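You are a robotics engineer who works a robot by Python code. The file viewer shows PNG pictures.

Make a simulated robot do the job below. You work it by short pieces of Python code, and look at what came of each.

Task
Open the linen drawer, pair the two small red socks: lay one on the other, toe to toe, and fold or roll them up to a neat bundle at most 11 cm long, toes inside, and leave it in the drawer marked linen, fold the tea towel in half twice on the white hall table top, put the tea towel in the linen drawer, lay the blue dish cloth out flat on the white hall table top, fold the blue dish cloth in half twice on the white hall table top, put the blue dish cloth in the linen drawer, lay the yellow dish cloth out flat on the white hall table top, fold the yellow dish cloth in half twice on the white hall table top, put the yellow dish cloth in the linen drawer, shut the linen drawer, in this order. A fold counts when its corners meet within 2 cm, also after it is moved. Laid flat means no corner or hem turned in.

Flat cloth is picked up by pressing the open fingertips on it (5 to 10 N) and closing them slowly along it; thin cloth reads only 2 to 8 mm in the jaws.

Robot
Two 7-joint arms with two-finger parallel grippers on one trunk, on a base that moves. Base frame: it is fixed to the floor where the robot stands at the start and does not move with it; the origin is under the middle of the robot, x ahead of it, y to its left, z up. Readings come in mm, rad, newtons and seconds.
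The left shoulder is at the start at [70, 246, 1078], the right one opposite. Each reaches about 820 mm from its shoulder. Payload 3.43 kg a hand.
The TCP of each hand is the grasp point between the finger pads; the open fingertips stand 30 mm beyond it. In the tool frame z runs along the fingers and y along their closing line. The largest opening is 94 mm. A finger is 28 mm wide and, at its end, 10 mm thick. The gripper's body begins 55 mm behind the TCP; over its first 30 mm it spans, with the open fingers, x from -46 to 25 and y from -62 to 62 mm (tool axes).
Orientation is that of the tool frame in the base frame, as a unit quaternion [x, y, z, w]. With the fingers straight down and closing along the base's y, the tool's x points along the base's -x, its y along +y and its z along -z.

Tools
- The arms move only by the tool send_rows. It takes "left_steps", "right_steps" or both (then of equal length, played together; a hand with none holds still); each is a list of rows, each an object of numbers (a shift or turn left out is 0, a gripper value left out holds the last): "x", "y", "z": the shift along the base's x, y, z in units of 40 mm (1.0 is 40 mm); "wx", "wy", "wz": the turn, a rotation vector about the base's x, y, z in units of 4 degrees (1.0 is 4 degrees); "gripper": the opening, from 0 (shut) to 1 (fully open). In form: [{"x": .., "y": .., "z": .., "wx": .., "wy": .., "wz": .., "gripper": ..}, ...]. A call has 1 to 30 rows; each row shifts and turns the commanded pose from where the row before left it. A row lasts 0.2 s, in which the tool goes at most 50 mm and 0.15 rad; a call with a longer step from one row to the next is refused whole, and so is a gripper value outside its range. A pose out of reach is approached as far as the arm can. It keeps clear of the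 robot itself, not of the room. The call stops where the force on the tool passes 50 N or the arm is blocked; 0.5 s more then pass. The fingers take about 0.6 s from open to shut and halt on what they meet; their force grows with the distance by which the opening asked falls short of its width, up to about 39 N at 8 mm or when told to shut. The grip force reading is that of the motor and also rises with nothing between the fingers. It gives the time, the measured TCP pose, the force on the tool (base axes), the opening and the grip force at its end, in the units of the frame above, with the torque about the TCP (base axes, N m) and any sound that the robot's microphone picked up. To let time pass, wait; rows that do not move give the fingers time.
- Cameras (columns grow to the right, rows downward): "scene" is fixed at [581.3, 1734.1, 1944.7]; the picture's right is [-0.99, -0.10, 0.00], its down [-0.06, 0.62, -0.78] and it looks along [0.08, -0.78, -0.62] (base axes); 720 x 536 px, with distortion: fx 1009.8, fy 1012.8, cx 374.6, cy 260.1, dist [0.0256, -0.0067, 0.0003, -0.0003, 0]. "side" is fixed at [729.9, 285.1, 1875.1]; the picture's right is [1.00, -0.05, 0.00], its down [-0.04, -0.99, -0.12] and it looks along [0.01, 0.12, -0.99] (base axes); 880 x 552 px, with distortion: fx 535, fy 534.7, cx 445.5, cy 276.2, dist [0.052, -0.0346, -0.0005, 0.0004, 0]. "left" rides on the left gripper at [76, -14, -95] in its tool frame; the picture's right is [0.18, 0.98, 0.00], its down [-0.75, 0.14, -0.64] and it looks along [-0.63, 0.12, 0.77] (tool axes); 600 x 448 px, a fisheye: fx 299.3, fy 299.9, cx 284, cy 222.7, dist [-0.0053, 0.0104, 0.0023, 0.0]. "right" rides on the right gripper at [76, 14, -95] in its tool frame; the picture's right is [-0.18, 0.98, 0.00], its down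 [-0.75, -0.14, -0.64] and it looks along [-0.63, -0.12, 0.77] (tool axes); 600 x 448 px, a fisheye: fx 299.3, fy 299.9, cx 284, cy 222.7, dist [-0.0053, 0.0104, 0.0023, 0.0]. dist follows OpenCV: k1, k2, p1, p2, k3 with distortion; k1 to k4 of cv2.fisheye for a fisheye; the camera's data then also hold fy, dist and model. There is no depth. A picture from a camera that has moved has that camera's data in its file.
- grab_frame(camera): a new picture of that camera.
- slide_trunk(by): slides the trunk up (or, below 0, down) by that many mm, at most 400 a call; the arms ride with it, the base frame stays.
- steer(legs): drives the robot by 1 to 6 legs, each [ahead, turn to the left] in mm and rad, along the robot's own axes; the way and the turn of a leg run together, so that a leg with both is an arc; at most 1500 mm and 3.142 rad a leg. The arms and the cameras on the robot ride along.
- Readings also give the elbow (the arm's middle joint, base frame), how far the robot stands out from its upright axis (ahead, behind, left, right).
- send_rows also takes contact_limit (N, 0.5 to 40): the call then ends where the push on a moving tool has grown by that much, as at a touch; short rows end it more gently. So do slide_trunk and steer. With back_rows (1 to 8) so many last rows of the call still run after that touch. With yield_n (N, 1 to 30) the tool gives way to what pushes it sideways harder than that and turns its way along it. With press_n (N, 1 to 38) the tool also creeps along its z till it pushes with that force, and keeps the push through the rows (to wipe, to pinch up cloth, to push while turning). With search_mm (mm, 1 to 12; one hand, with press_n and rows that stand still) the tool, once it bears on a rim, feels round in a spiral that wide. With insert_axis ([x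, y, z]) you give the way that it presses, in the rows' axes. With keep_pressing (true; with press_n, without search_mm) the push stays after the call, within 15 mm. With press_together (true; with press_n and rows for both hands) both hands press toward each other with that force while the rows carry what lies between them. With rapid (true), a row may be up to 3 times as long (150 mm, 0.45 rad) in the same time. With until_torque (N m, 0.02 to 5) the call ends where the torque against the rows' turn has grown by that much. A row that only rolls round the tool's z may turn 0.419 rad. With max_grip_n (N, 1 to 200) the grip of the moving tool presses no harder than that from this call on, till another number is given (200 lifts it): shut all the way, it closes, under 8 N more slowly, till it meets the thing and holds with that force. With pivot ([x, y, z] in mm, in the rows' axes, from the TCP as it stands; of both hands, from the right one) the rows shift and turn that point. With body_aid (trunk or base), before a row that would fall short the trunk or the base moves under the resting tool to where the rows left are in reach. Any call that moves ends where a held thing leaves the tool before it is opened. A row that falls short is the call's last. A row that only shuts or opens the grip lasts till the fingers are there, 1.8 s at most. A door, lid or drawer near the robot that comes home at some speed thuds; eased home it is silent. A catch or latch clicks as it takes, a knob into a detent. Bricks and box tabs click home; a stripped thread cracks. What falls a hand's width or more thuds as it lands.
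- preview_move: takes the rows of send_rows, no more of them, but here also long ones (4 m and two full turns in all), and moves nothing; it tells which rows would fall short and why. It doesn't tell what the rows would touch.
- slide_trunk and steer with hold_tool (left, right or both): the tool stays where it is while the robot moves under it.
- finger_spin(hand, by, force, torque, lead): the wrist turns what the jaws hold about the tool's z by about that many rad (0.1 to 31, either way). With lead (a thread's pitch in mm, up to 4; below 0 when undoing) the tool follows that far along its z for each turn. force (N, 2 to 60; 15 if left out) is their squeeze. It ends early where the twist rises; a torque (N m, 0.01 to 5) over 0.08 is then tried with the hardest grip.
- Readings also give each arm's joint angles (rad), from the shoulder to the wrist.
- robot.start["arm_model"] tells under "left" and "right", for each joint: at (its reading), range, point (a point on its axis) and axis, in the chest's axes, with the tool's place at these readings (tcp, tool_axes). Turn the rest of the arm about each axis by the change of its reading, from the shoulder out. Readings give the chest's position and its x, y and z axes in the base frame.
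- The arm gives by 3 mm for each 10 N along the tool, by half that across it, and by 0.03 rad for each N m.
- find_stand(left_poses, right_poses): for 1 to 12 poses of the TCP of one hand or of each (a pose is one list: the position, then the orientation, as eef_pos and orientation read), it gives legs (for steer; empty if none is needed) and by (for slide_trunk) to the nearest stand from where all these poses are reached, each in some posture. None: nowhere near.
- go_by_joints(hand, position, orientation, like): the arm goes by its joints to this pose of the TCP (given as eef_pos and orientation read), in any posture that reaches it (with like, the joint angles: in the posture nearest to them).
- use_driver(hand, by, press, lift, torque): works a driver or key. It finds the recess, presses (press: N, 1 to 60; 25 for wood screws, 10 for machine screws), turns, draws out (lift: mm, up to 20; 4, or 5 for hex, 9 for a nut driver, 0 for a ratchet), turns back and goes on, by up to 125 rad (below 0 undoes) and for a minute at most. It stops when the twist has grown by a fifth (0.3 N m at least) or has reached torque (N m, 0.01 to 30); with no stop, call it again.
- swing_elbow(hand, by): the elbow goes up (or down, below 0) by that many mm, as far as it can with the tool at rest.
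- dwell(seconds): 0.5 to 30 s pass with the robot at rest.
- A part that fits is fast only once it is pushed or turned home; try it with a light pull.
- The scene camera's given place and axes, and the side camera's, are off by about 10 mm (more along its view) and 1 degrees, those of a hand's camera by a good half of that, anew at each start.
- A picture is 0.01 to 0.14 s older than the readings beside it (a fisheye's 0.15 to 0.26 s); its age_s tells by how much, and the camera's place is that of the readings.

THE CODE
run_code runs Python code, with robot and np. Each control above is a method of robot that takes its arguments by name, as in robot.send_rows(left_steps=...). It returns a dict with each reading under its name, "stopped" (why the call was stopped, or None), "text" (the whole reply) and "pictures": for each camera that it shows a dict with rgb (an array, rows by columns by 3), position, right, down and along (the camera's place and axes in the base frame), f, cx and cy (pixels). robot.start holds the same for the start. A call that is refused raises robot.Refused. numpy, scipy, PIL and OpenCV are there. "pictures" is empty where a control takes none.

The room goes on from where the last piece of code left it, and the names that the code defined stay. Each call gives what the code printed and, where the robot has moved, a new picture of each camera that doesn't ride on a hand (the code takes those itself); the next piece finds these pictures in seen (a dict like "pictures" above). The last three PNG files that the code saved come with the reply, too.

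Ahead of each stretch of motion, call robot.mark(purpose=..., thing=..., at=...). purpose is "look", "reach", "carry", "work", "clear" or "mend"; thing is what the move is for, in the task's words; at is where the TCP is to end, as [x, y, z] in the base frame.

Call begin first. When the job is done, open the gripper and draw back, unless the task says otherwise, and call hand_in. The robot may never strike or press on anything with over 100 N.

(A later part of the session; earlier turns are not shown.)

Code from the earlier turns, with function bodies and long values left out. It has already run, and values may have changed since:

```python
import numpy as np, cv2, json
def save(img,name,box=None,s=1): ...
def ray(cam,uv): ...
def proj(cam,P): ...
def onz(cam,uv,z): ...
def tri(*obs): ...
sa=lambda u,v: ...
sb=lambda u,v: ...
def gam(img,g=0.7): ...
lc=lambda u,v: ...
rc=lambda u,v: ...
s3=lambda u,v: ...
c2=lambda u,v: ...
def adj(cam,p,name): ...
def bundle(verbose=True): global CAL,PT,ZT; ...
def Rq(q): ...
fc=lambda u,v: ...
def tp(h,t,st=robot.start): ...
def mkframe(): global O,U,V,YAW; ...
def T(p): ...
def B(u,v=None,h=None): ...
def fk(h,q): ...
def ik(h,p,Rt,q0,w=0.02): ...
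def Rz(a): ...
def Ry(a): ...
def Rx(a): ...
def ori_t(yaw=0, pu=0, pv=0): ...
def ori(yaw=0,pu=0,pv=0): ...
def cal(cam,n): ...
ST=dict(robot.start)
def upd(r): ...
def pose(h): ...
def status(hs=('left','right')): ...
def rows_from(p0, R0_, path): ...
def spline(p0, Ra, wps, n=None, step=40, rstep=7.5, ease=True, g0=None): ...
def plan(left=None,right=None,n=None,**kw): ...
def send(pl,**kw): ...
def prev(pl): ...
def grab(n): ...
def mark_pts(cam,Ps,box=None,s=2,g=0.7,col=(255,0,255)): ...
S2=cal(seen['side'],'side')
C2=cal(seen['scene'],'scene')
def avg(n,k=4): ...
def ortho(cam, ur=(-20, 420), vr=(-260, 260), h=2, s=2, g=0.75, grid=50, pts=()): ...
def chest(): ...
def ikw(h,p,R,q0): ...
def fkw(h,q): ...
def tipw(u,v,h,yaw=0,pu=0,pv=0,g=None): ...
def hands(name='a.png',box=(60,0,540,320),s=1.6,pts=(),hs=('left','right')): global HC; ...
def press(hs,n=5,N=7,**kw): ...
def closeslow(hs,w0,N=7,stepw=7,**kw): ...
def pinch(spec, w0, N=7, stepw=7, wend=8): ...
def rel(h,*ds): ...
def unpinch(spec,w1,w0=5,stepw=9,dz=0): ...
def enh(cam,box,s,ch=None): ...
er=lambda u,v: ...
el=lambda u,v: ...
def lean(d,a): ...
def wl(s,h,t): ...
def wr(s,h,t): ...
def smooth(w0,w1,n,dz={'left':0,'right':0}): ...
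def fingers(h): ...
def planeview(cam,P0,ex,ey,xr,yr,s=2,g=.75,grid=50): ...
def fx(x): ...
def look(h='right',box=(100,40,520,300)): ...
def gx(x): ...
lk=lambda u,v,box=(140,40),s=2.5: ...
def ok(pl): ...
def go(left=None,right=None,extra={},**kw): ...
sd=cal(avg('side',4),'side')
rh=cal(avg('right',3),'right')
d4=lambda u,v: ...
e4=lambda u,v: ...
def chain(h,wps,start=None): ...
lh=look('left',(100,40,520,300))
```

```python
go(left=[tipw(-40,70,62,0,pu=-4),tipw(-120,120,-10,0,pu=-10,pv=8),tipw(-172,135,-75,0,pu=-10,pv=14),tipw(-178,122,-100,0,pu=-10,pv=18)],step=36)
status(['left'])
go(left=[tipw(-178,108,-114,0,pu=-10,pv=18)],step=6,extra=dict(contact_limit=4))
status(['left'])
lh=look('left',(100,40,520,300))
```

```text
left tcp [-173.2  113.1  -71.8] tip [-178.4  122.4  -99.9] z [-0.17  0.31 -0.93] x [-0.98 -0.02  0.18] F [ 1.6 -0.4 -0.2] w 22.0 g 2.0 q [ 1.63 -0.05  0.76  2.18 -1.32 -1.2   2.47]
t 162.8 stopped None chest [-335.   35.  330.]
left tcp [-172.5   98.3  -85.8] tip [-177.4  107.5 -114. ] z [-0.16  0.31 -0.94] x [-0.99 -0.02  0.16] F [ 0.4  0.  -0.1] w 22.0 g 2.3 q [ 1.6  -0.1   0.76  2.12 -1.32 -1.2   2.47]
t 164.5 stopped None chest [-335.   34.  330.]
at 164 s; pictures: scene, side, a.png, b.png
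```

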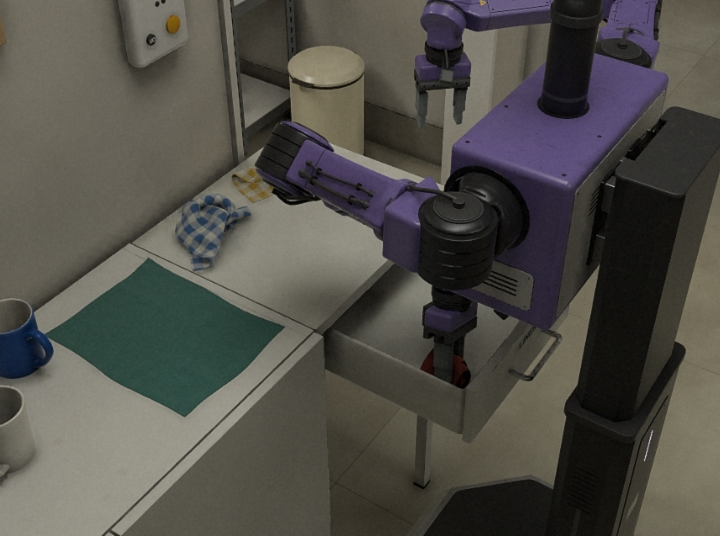

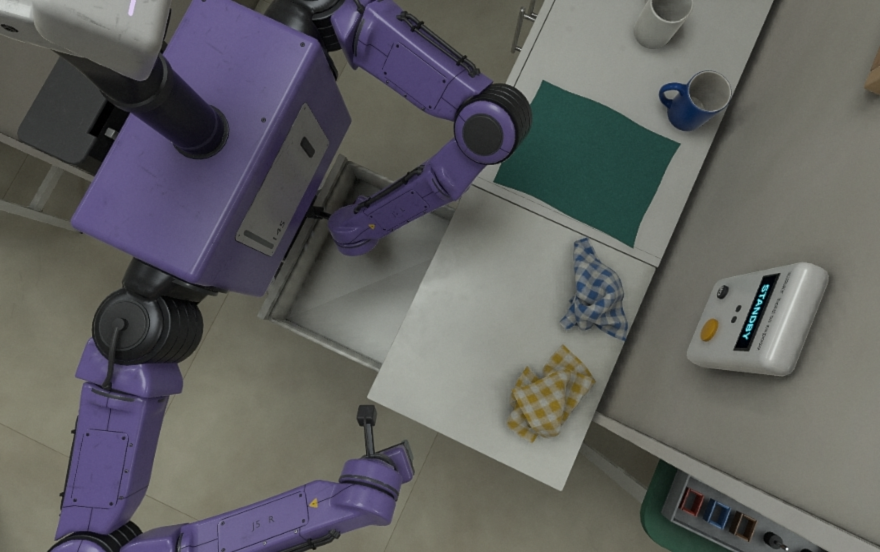

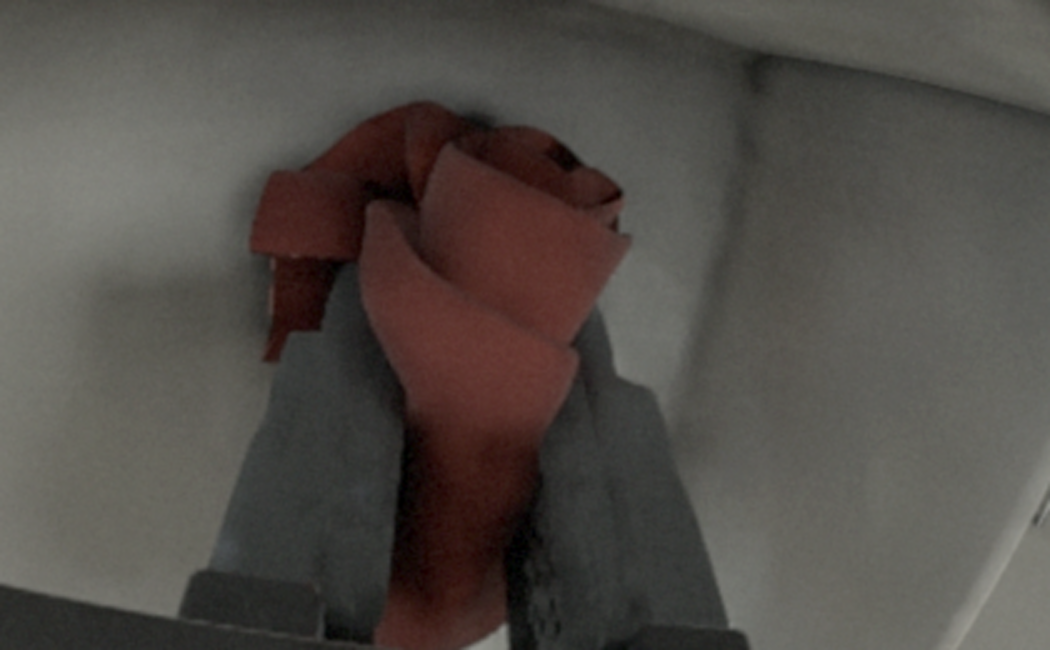

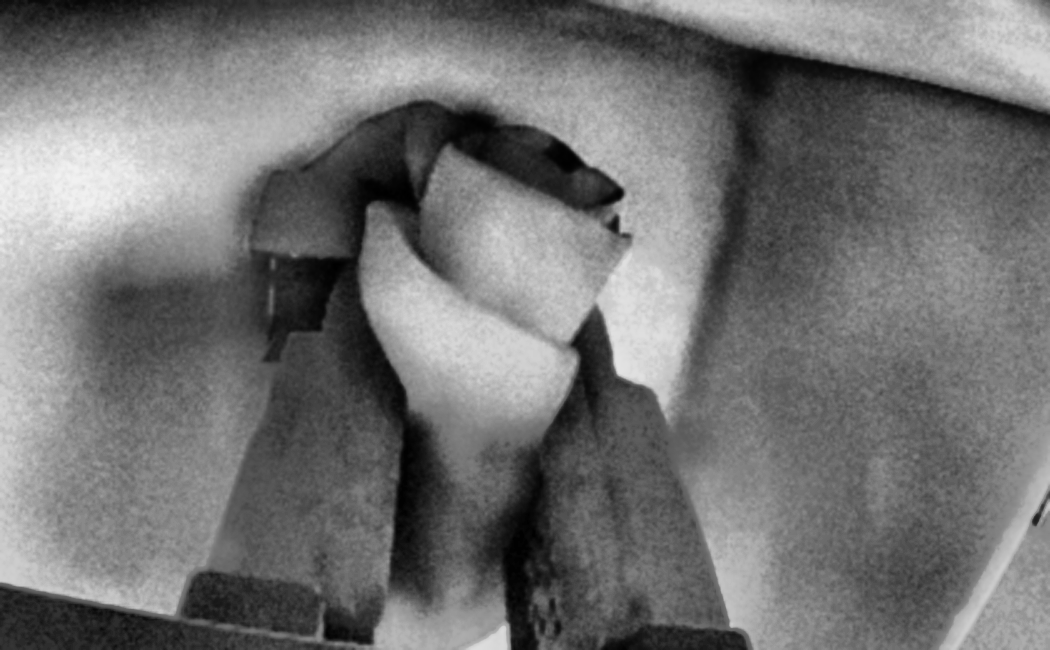

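```python
robot.mark(purpose='clear',thing='sock bundle',at=B(-120,110,10).tolist())
unpinch({'left':np.array([0,-1.])},70,w0=22,stepw=12,dz=8)
p,R=pose('left')
go(left=[(p-45*R[:,2]-6*V,R),tipw(-130,90,10,0,pu=-10,pv=5)],step=28,extra=dict(max_grip_n=200))
status(['left'])
lh=cal(avg('left',4),'left');save(mark_pts(lh,[],(120,0,480,240),3,g=.55),'a.png')
save(ortho(lh,(-260,-100),(0,190),h=-105,s=4,grid=20,g=.55),'b.png')
save(mark_pts(cal(avg('scene',4),'scene'),[],(380,290,520,420),6,g=.6),'c.png')
```

```text
6 rows: left hand would fall short: row 5, 6 (row 5: the arm would meet the robot's body; short by 12.0 mm and 0.035 rad; the last pose is in reach with the trunk moved by 50.0 mm; with body_aid the robot looks for a place from which the rows are in reach)
Traceback (most recent call last):
  File "code65", line 5, in <module>
    go(left=[(p-45*R[:,2]-6*V,R),tipw(-130,90,10,0,pu=-10,pv=5)],step=28,extra=dict(max_grip_n=200))
    ~~^^^^^^^^^^^^^^^^^^^^^^^^^^^^^^^^^^^^^^^^^^^^^^^^^^^^^^^^^^^^^^^^^^^^^^^^^^^^^^^^^^^^^^^^^^^^^^
  File "code60", line 20, in go
    assert ok(pl),'falls short'
           ~~^^^^
AssertionError: falls short
at 166 s; pictures: scene, side
```

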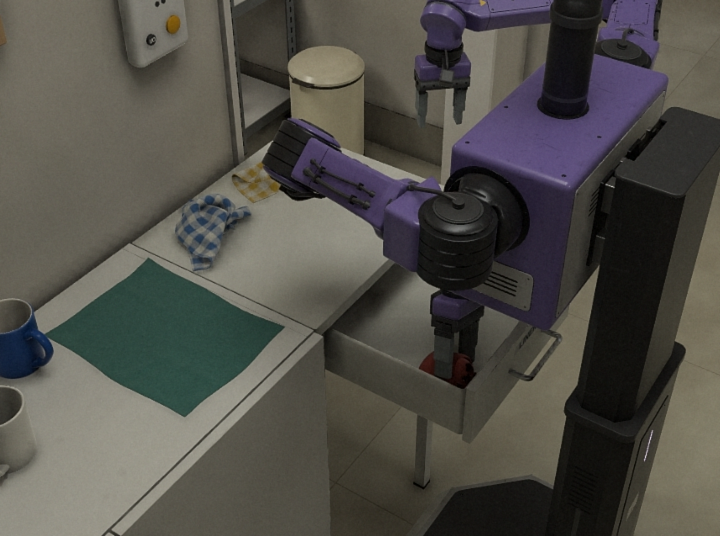

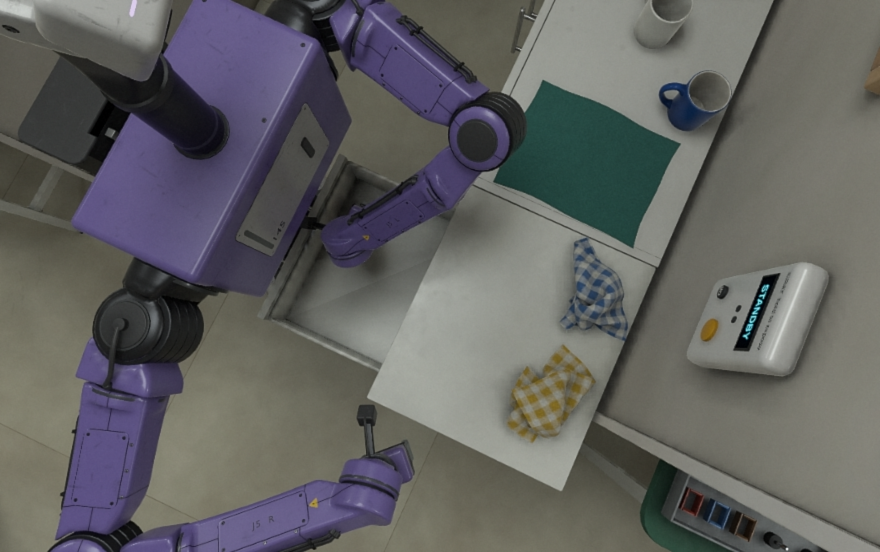

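```python
p,R=pose('left')
go(left=[(p-50*R[:,2]-6*V,R),tipw(-125,95,-22,-15,pu=-14,pv=5)],step=28,extra=dict(max_grip_n=200))
status(['left'])
lh=cal(avg('left',4),'left');save(mark_pts(lh,[],(120,0,480,240),3,g=.55),'a.png')
save(ortho(lh,(-260,-100),(0,190),h=-105,s=4,grid=20,g=.55),'b.png')
save(mark_pts(cal(avg('scene',4),'scene'),[],(380,290,520,420),6,g=.6),'c.png')
```

```text
left tcp [-118.1   92.5    7.3] tip [-125.4   95.1  -21.7] z [-0.24  0.09 -0.97] x [-0.93  0.25  0.26] F [ 0.4 -0.6 -1.3] w 69.8 g 0.0 q [ 1.72  0.35  0.98  2.29 -1.18 -1.28  1.92]
t 167.9 stopped None chest [-335.   34.  329.]
at 168 s; pictures: scene, side, a.png, b.png, c.png
```

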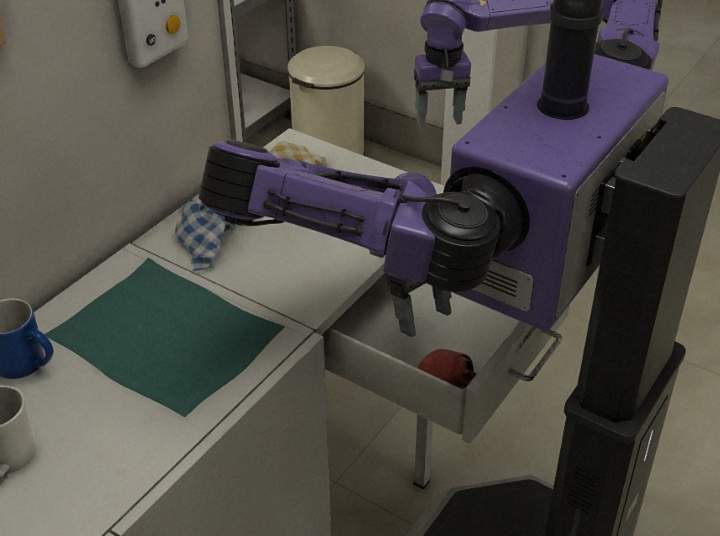

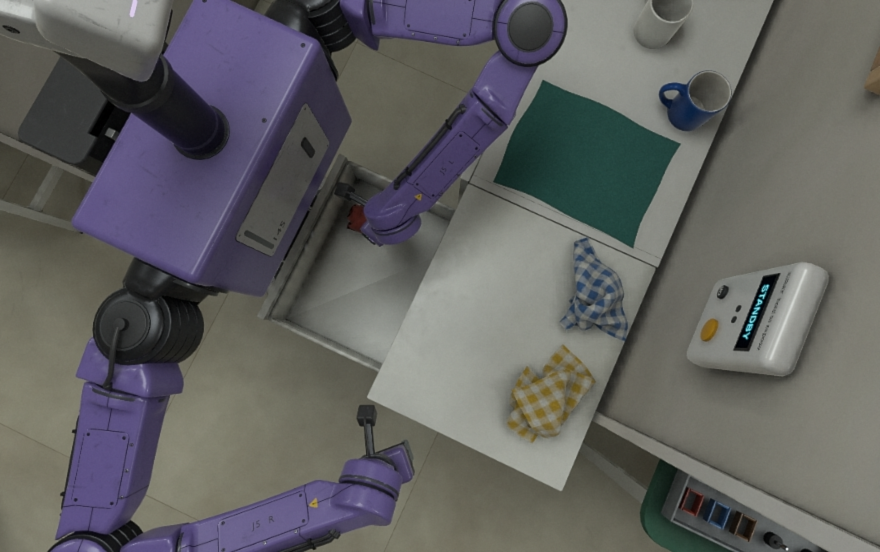

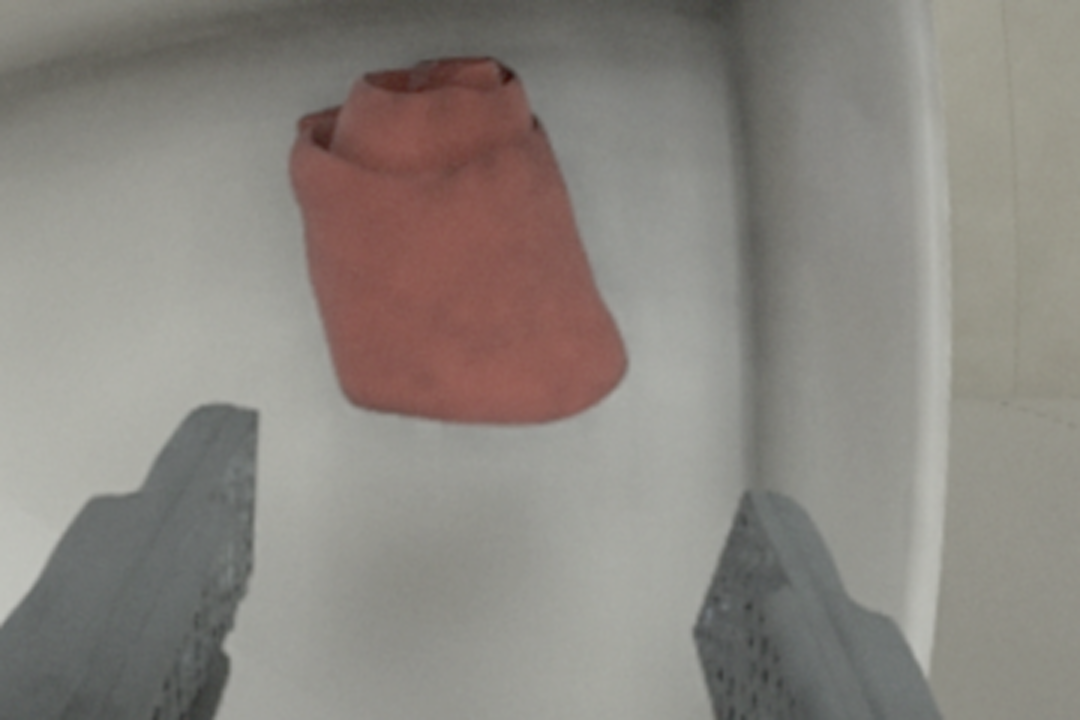

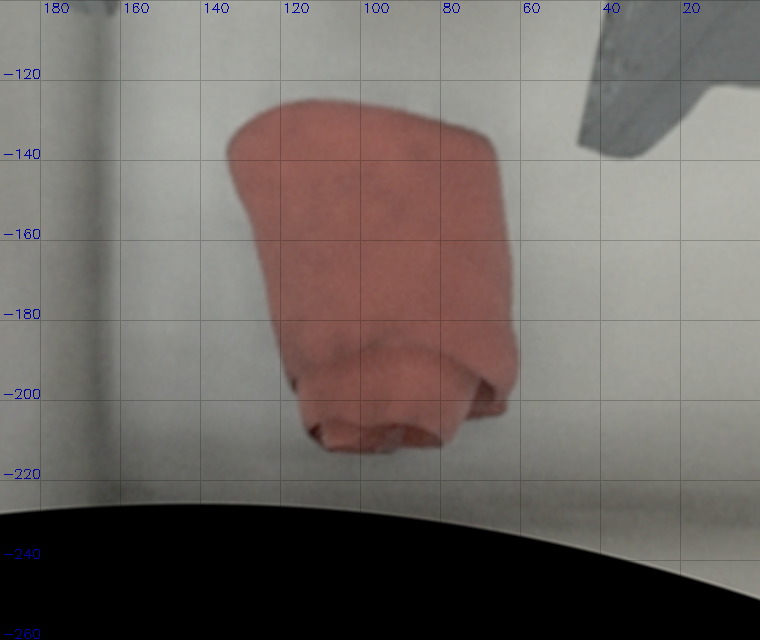

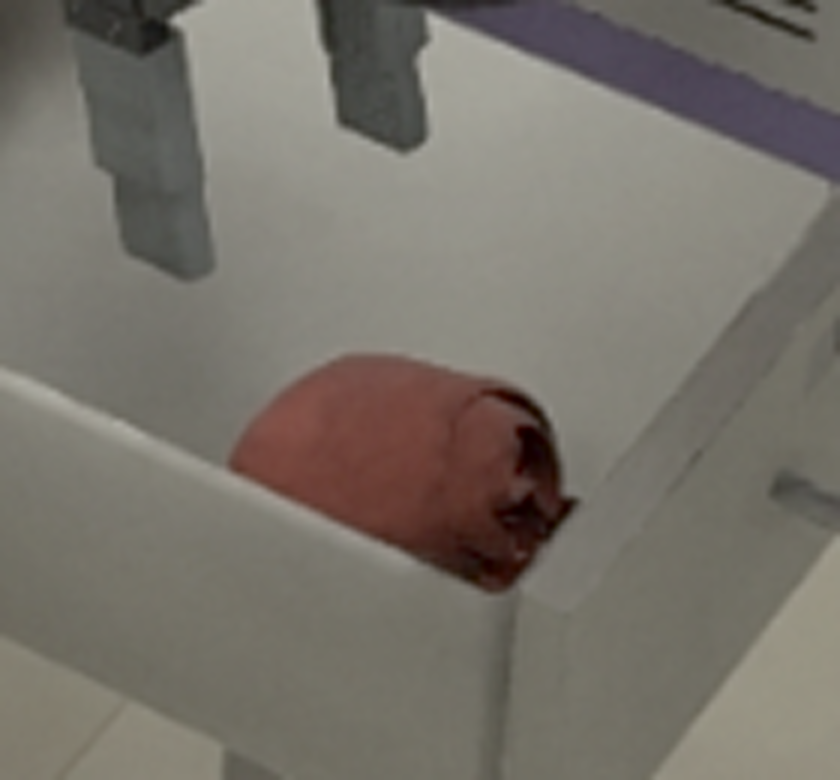

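```python
robot.mark(purpose='reach',thing='tea towel',at=B(68,469,52).tolist())
L=[tipw(-70,170,60,-30,pu=-5,g=32),tipw(40,410,80,-80),tipw(68,469,24,-90)]
Rr=[tipw(70,-150,110,-55,g=32),tipw(62,200,90,-85),tipw(65,265,24,-90)]
pl=plan(left=L,right=Rr,step=45,rstep=8);prev(pl)
```

```text
15 rows: left hand would fall short: row 4 (row 4: joint 4 at its end (1 is at the shoulder); short by 15.0 mm and 0.052 rad; another posture of the arm reaches the last pose; with body_aid the robot looks for a place from which the rows are in reach)
right hand would fall short: row 15 (row 15: joint 2 at its end (1 is at the shoulder); short by 18.0 mm and 0.017 rad; no clear posture reaches the last pose from here; it does with the tool turned by [0.244, 0.087, 0.0] rad about the base axes; with body_aid the robot looks for a place from which the rows are in reach)
at 168 s; pictures: scene, side
```

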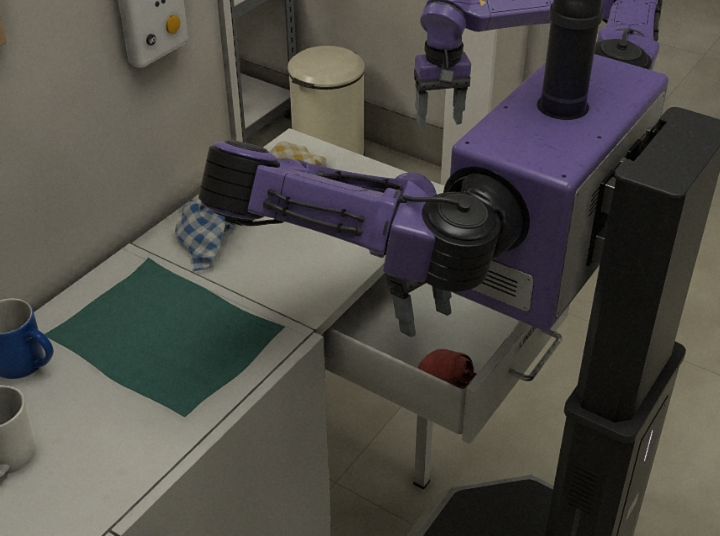

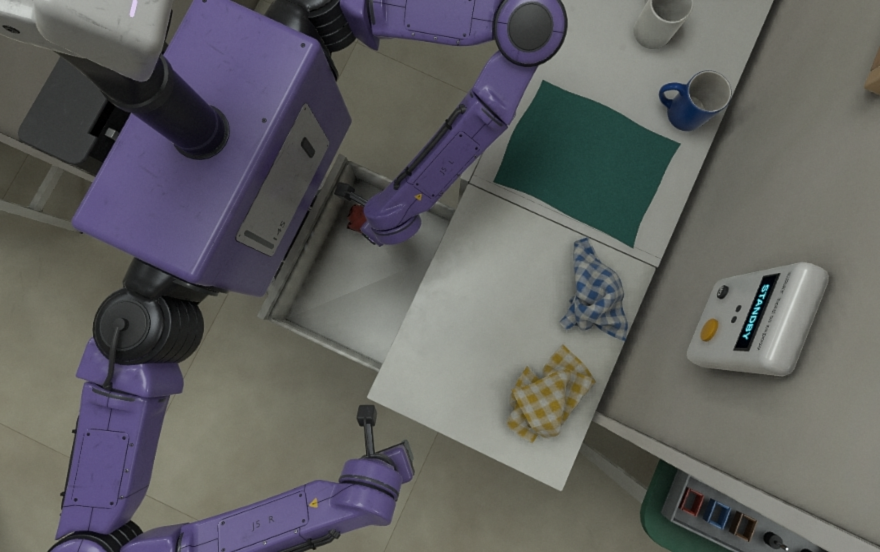

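```python
upd(robot.steer(legs=[[0,0.122]]));status();x,y,a=ST['robot x, y, heading'];print(T([x,y,0]),np.degrees(a-YAW))
L=[tipw(-60,140,60,-25,pu=-5,g=32),tipw(45,330,85,-65),tipw(68,469,24,-90)]
Rr=[tipw(90,-150,110,-55,g=32),tipw(68,190,85,-85),tipw(65,265,24,-90)]
pl=plan(left=L,right=Rr,step=45,rstep=8);prev(pl)
def chain2(L,Rr):
    return robot.preview_move(left_steps=rows_from(*pose('left'),[(w[0],w[1],None) for w in L]),right_steps=rows_from(*pose('right'),[(w[0],w[1],None) for w in Rr]))['text'][:700]
way=[(75,0,3),(72,0,170),(100,-150,285),(210,-367,290),(100,-367,170),(40,-367,110),(150,-367,10)]
print(chain2(L+[tipw(u,469+dv,h,-90) for u,dv,h in way],Rr+[tipw(u,265+dv,h,-90) for u,dv,h in way]))
```

```text
left tcp [-126.5  118.1    7.6] tip [-134.   119.8  -21.4] z [-0.25  0.06 -0.97] x [-0.96  0.13  0.26] F [ 0.7 -0.4 -0.3] w 69.8 g 0.2 q [ 1.73  0.34  0.99  2.29 -1.18 -1.27  1.92]
right tcp [ 115.7 -232.   124.8] tip [ 115.7 -232.    94.8] z [ 0. -0. -1.] x [-0.79  0.62 -0.  ] F [-0.3  0.4  0. ] w 60.1 g 0.0 q [ 1.66  1.39  1.44  2.15  0.97  1.84 -2.18]
t 169.6 stopped None chest [-335.   34.  329.]
[-334.48   32.64 -846.93] 6.903715270458676
14 rows: every row is in reach
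every row is in reach
at 170 s; pictures: scene, side
```

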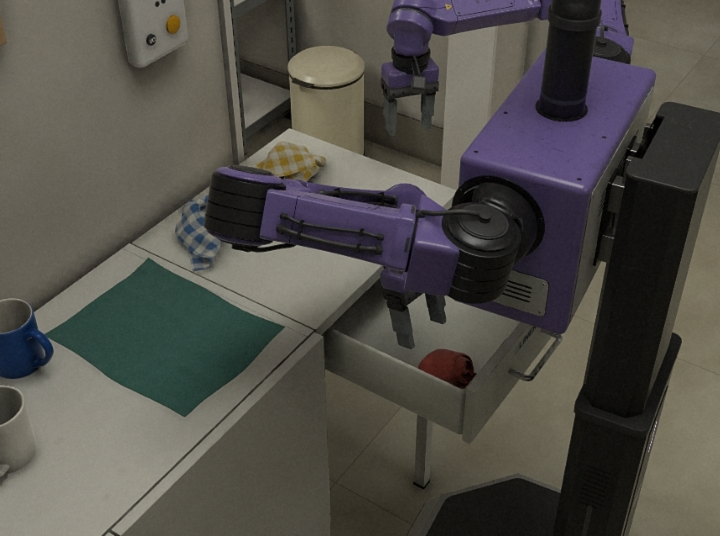

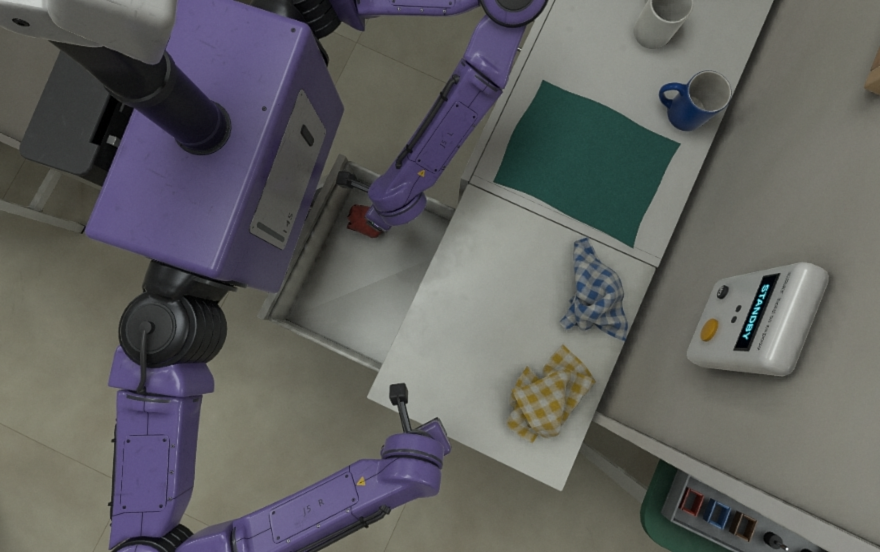

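```python
send(pl);status()
hands(pts=[PT['g1'],PT['g2'],PT['tFL']],box=(100,0,500,300),s=1.9)
for h in HC: print(h,T(ST[h+'_elbow']))
save(np.hstack([ortho(HC['left'],(10,110),(440,520),h=2,s=6,grid=10),ortho(HC['right'],(10,110),(220,300),h=2,s=6,grid=10)]),'b.png')
```

```text
left tcp [ 67.5 470.2  53.8] tip [ 67.5 470.3  23.8] z [ 0.  0. -1.] x [0. 1. 0.] F [ 0.3 -0.8 -0.5] w 32.0 g 0.0 q [ 1.71  1.35  1.17  1.89 -1.16 -1.57 -0.7 ]
right tcp [ 64.4 265.7  54.5] tip [ 64.3 265.7  24.5] z [-0. -0. -1.] x [-0.  1. -0.] F [-0.1 -0.2  0.3] w 32.0 g 0.0 q [ 1.38 -0.26  1.53  1.11  0.84  1.81 -0.63]
t 173.1 stopped None chest [-335.   35.  329.]
left [-239.86  573.29  330.07]
right [ 16.32 -65.42 275.07]
at 173 s; pictures: scene, side, a.png, b.png
```

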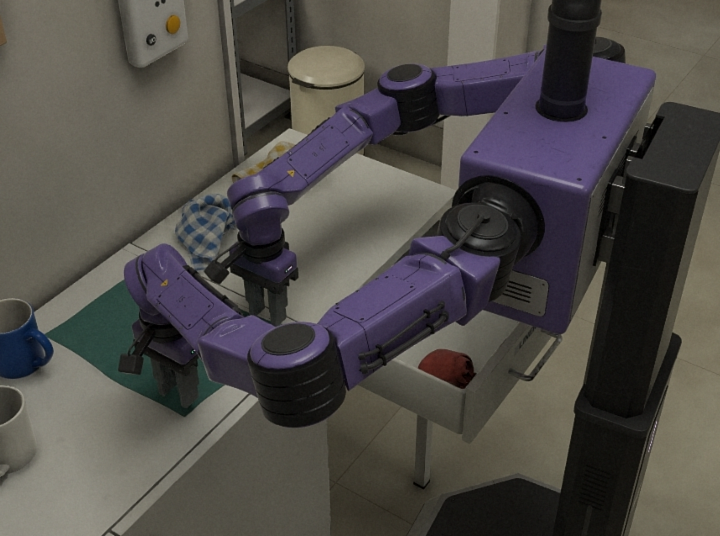

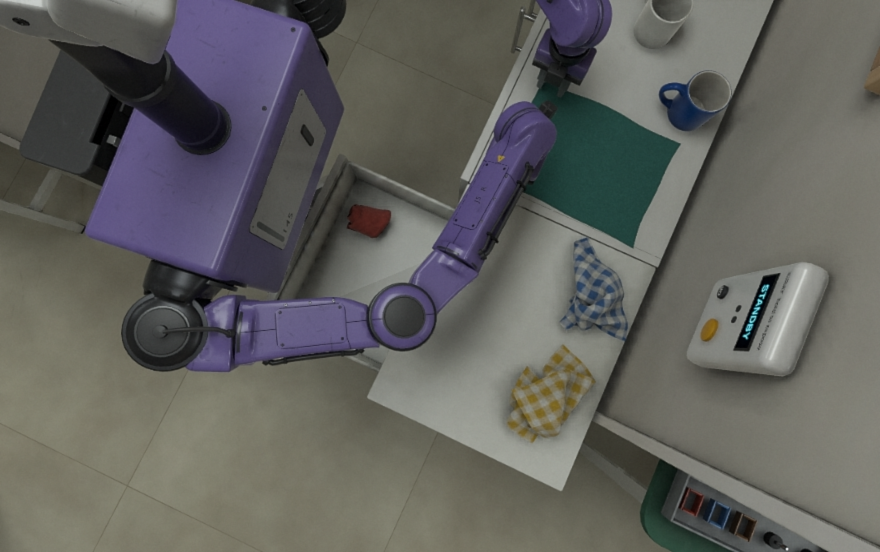

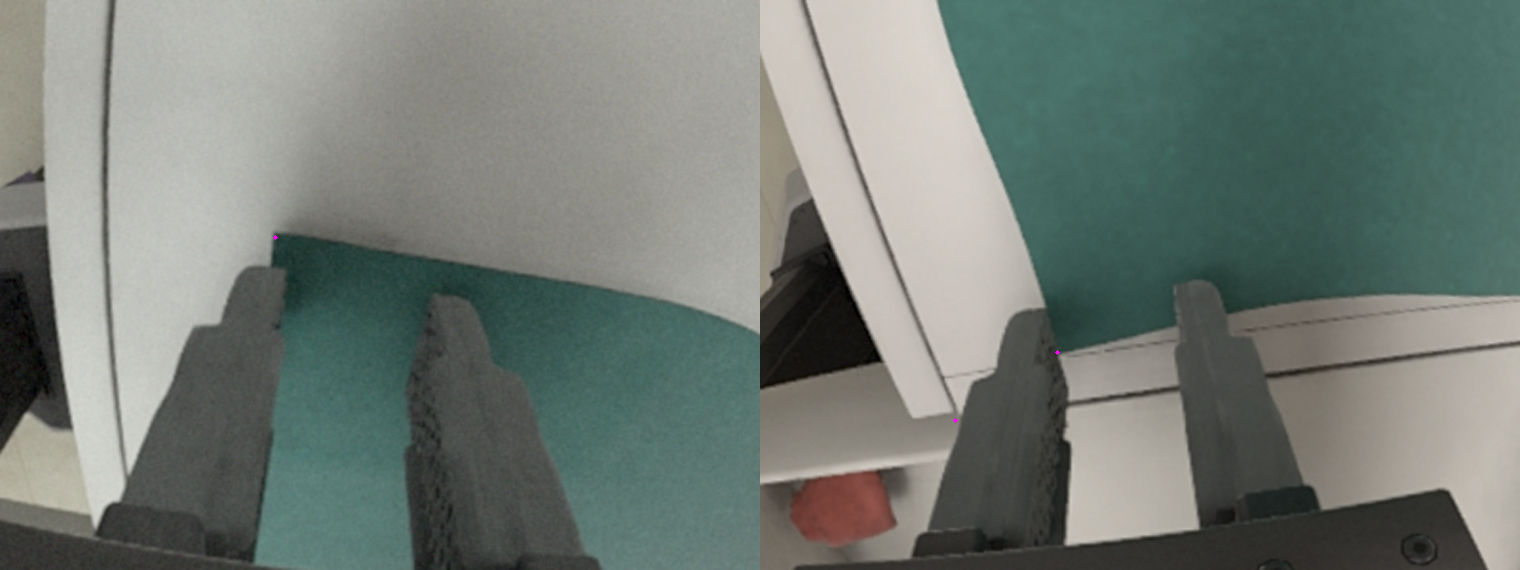

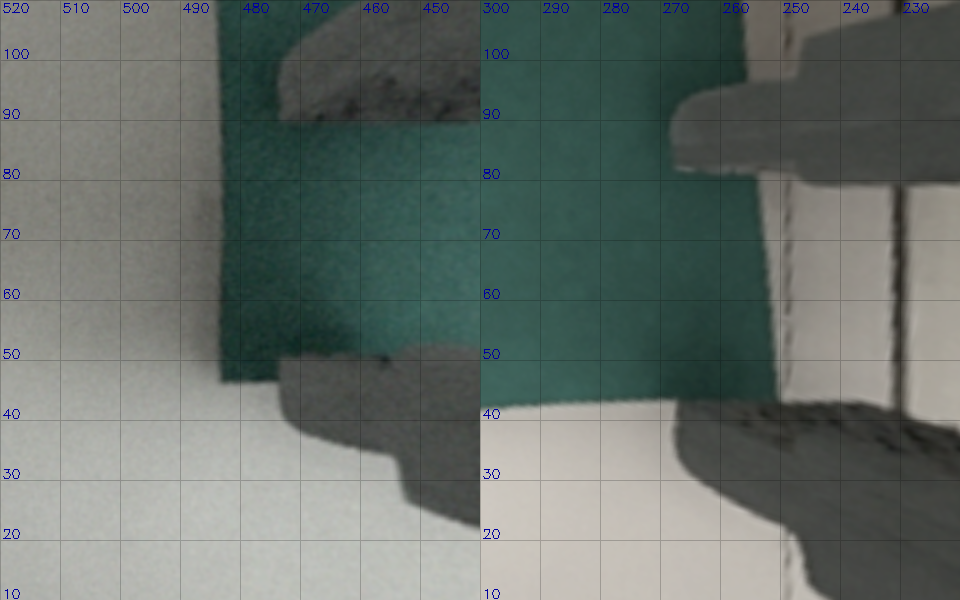

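```python
go(left=[tipw(69.5,470,8,-90)],right=[tipw(66.3,265,8,-90)],n=2)
press(['left','right'],4,N=7);status()
pinch({'left':None,'right':None},32,stepw=6);status()
hands(box=(160,60,440,260),s=2.7)
```

```text
left tcp [ 69.8 468.7  34.7] tip [ 69.9 468.8   4.7] z [ 0.  0. -1.] x [-0.  1.  0.] F [0.8 1.5 8.9] w 32.0 g 0.2 q [ 1.68  1.32  1.15  1.86 -1.2  -1.5  -0.71]
right tcp [ 66.9 264.8  34.3] tip [ 67.1 264.8   4.3] z [ 0. -0. -1.] x [ 0.  1. -0.] F [1.2 0.1 8.7] w 32.0 g 0.1 q [ 1.34 -0.27  1.51  1.08  0.82  1.76 -0.62]
t 175.1 stopped None chest [-336.   34.  329.]
left tcp [ 69.6 468.4  34.7] tip [ 69.6 468.3   4.7] z [ 0. -0. -1.] x [-0.01  1.   -0.  ] F [ 1.1 -0.8  7.4] w 7.9 g 20.1 q [ 1.69  1.32  1.14  1.86 -1.2  -1.5  -0.71]
right tcp [ 66.  264.9  34.3] tip [ 66.1 265.    4.3] z [ 0.  0. -1.] x [0. 1. 0.] F [0.7 0.9 7.1] w 3.2 g 4.5 q [ 1.34 -0.27  1.51  1.09  0.82  1.76 -0.62]
t 181.7 stopped None chest [-336.   34.  329.]
at 182 s; pictures: scene, side, a.png
```

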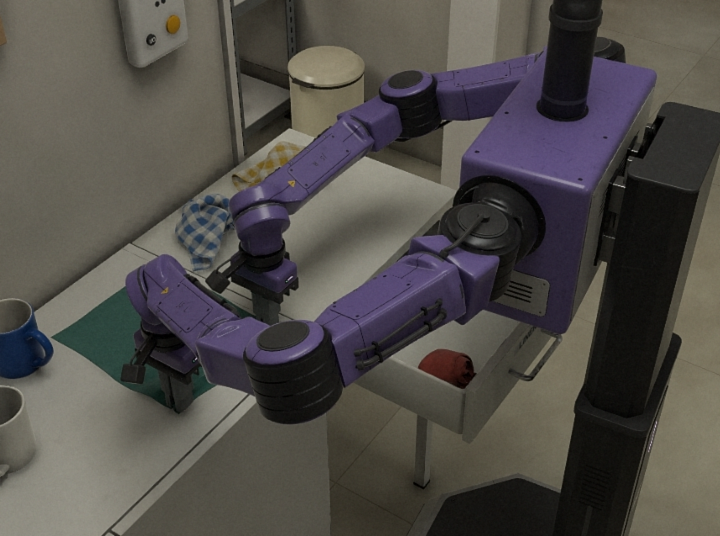

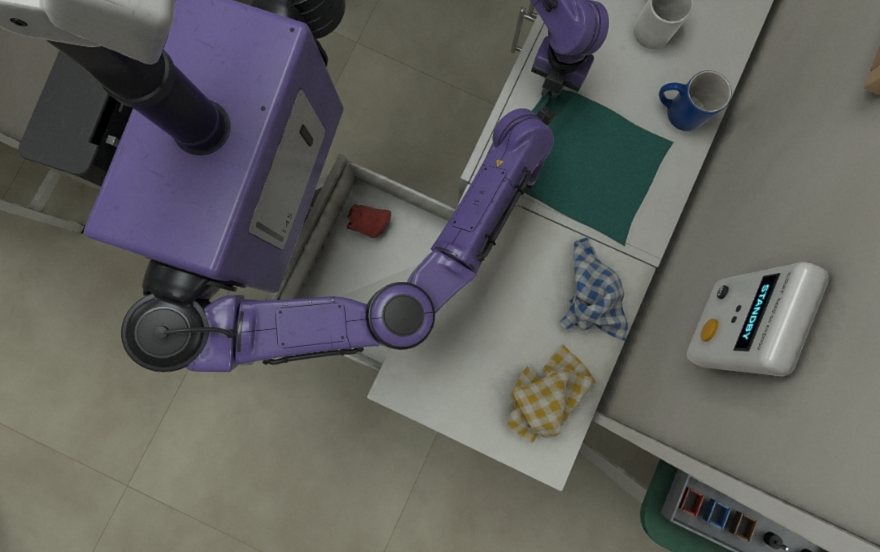

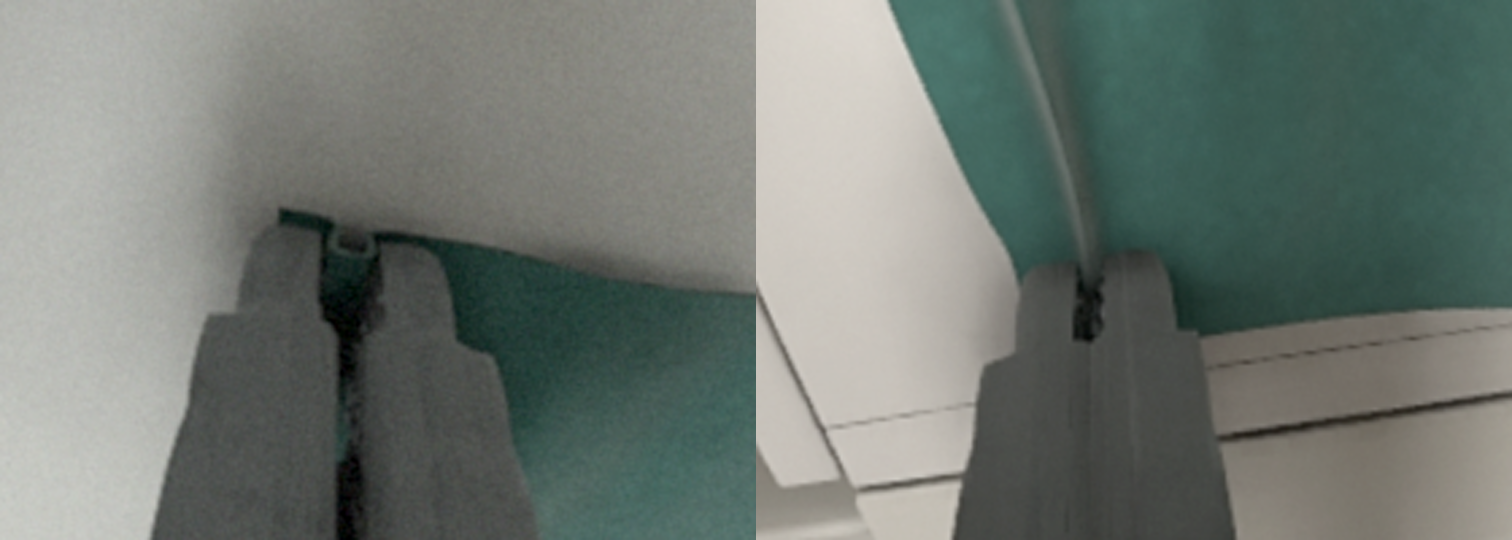

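```python
robot.mark(purpose='carry',thing='tea towel',at=B(205,103,325).tolist())
def both(way,vL=468.5,vR=265,yawL=-90,yawR=-90,**kw):
    return go(left=[tipw(w[0],vL+w[1],w[2],yawL,pu=(w[3] if len(w)>3 else 0)) for w in way],right=[tipw(w[0],vR+w[1],w[2],yawR,pu=(w[3] if len(w)>3 else 0)) for w in way],**kw)
send({h+'_steps':[{'z':6/40,'gripper':0.}] for h in ('left','right')})
both([(72,0,60),(76,-6,175)],step=26);status()
hands(box=(100,0,500,300),s=1.9)
```

```text
left tcp [ 75.2 462.  205.1] tip [ 75.4 462.1 175.1] z [ 0.01  0.   -1.  ] x [0.01 1.   0.  ] F [ 0.6 -0.  -1.3] w 7.9 g 20.6 q [ 2.05  1.34  1.22  1.9  -0.76 -2.02 -0.48]
right tcp [ 76.  259.1 204.7] tip [ 76.2 259.  174.7] z [ 0. -0. -1.] x [ 0.  1. -0.] F [-0.4 -0.  -0.4] w 1.8 g 39.4 q [ 1.69 -0.24  1.64  1.13  0.97  2.04 -0.75]
t 184.9 stopped None chest [-335.   35.  329.]
at 185 s; pictures: scene, side, a.png
```

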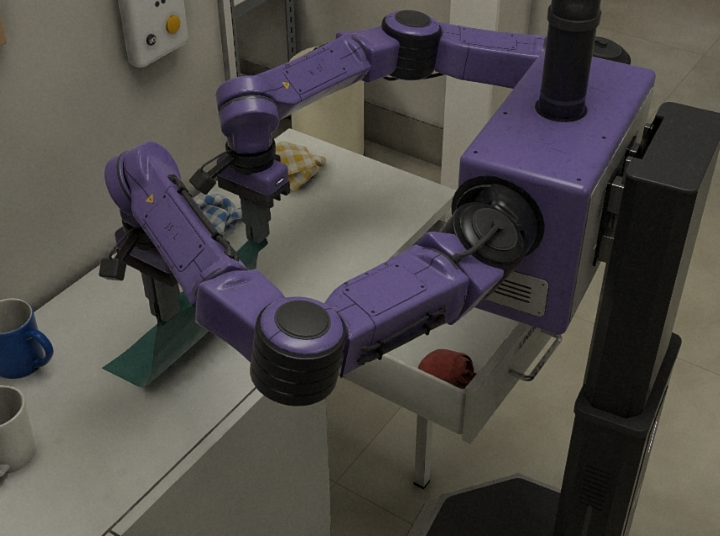

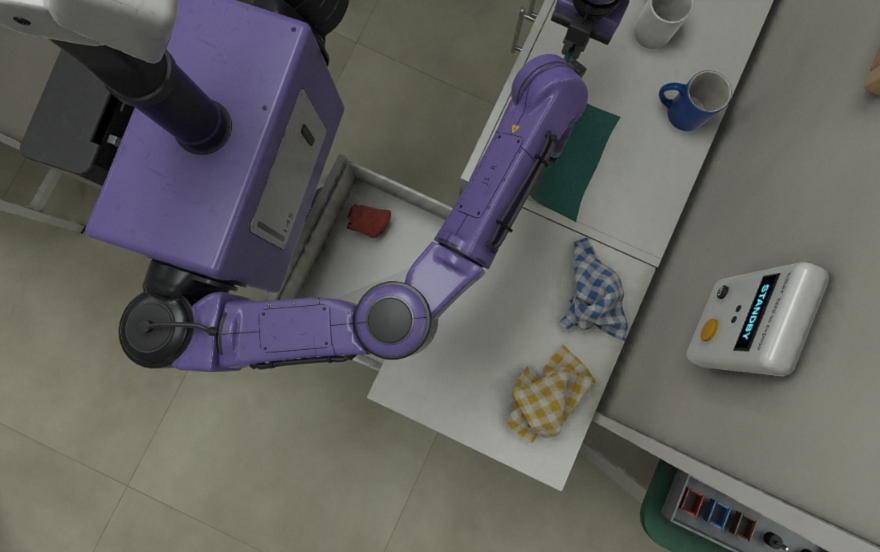

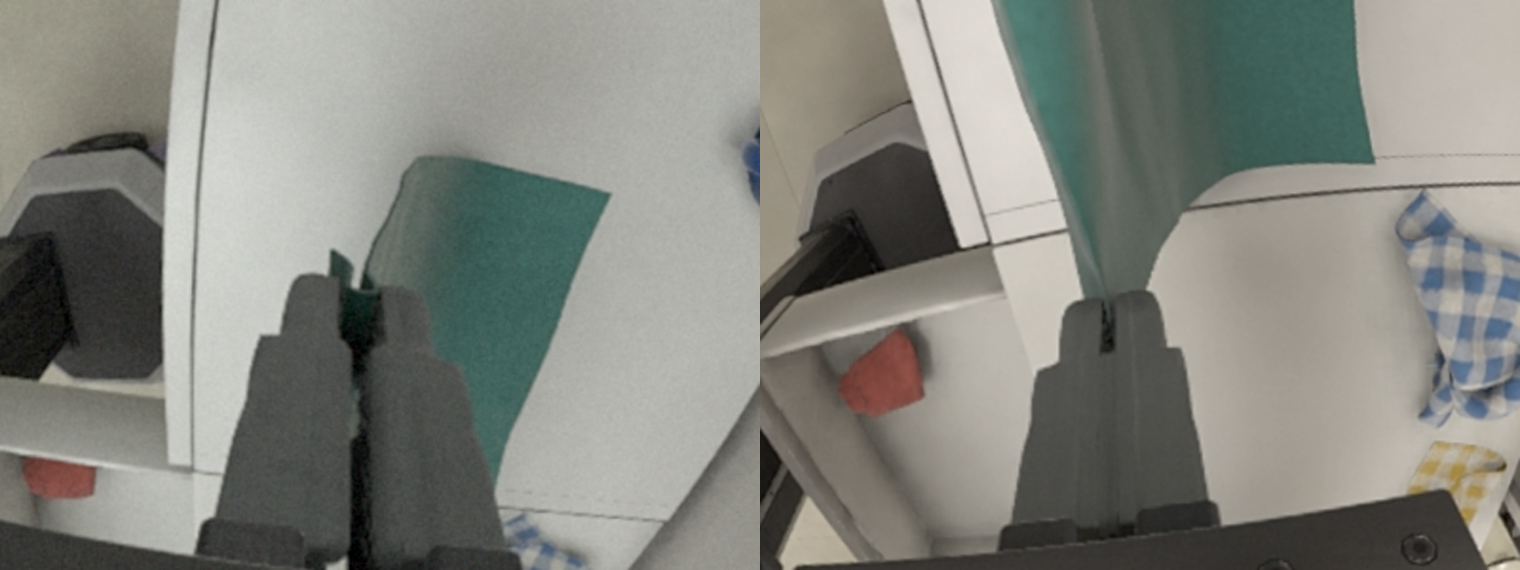

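```python
both([(92,-90,282),(150,-290,292),(206,-367,288)],step=34)
robot.mark(purpose='work',thing='tea towel, first fold',at=B(48,101,165).tolist())
both([(172,-367,259),(110,-367,203),(48,-367,136)],step=22);status()
hands(box=(100,0,600,300),s=1.5)
sd=cal(avg('side',3),'side')
save(np.hstack([ortho(c,(0,260),(-160,160),h=3,s=1.7,grid=20) for c in (sd,HC['left'],HC['right'])]),'b.png')
```

```text
left tcp [ 47.9 101.1 166. ] tip [ 48. 101. 136.] z [ 0. -0. -1.] x [-0.  1. -0.] F [ 0.5 -0.3 -1.1] w 7.9 g 20.6 q [ 1.98  0.43  1.28  1.99 -0.81 -1.58  0.24]
right tcp [  48.7 -101.8  166. ] tip [  48.6 -101.7  136. ] z [-0.  0. -1.] x [-0.  1.  0.] F [-0.1 -0.3  0.4] w 1.8 g 39.3 q [ 1.63  1.09  1.61  2.34  1.    1.97 -0.85]
t 192.2 stopped None chest [-335.   34.  328.]
at 192 s; pictures: scene, side, a.png, b.png
```

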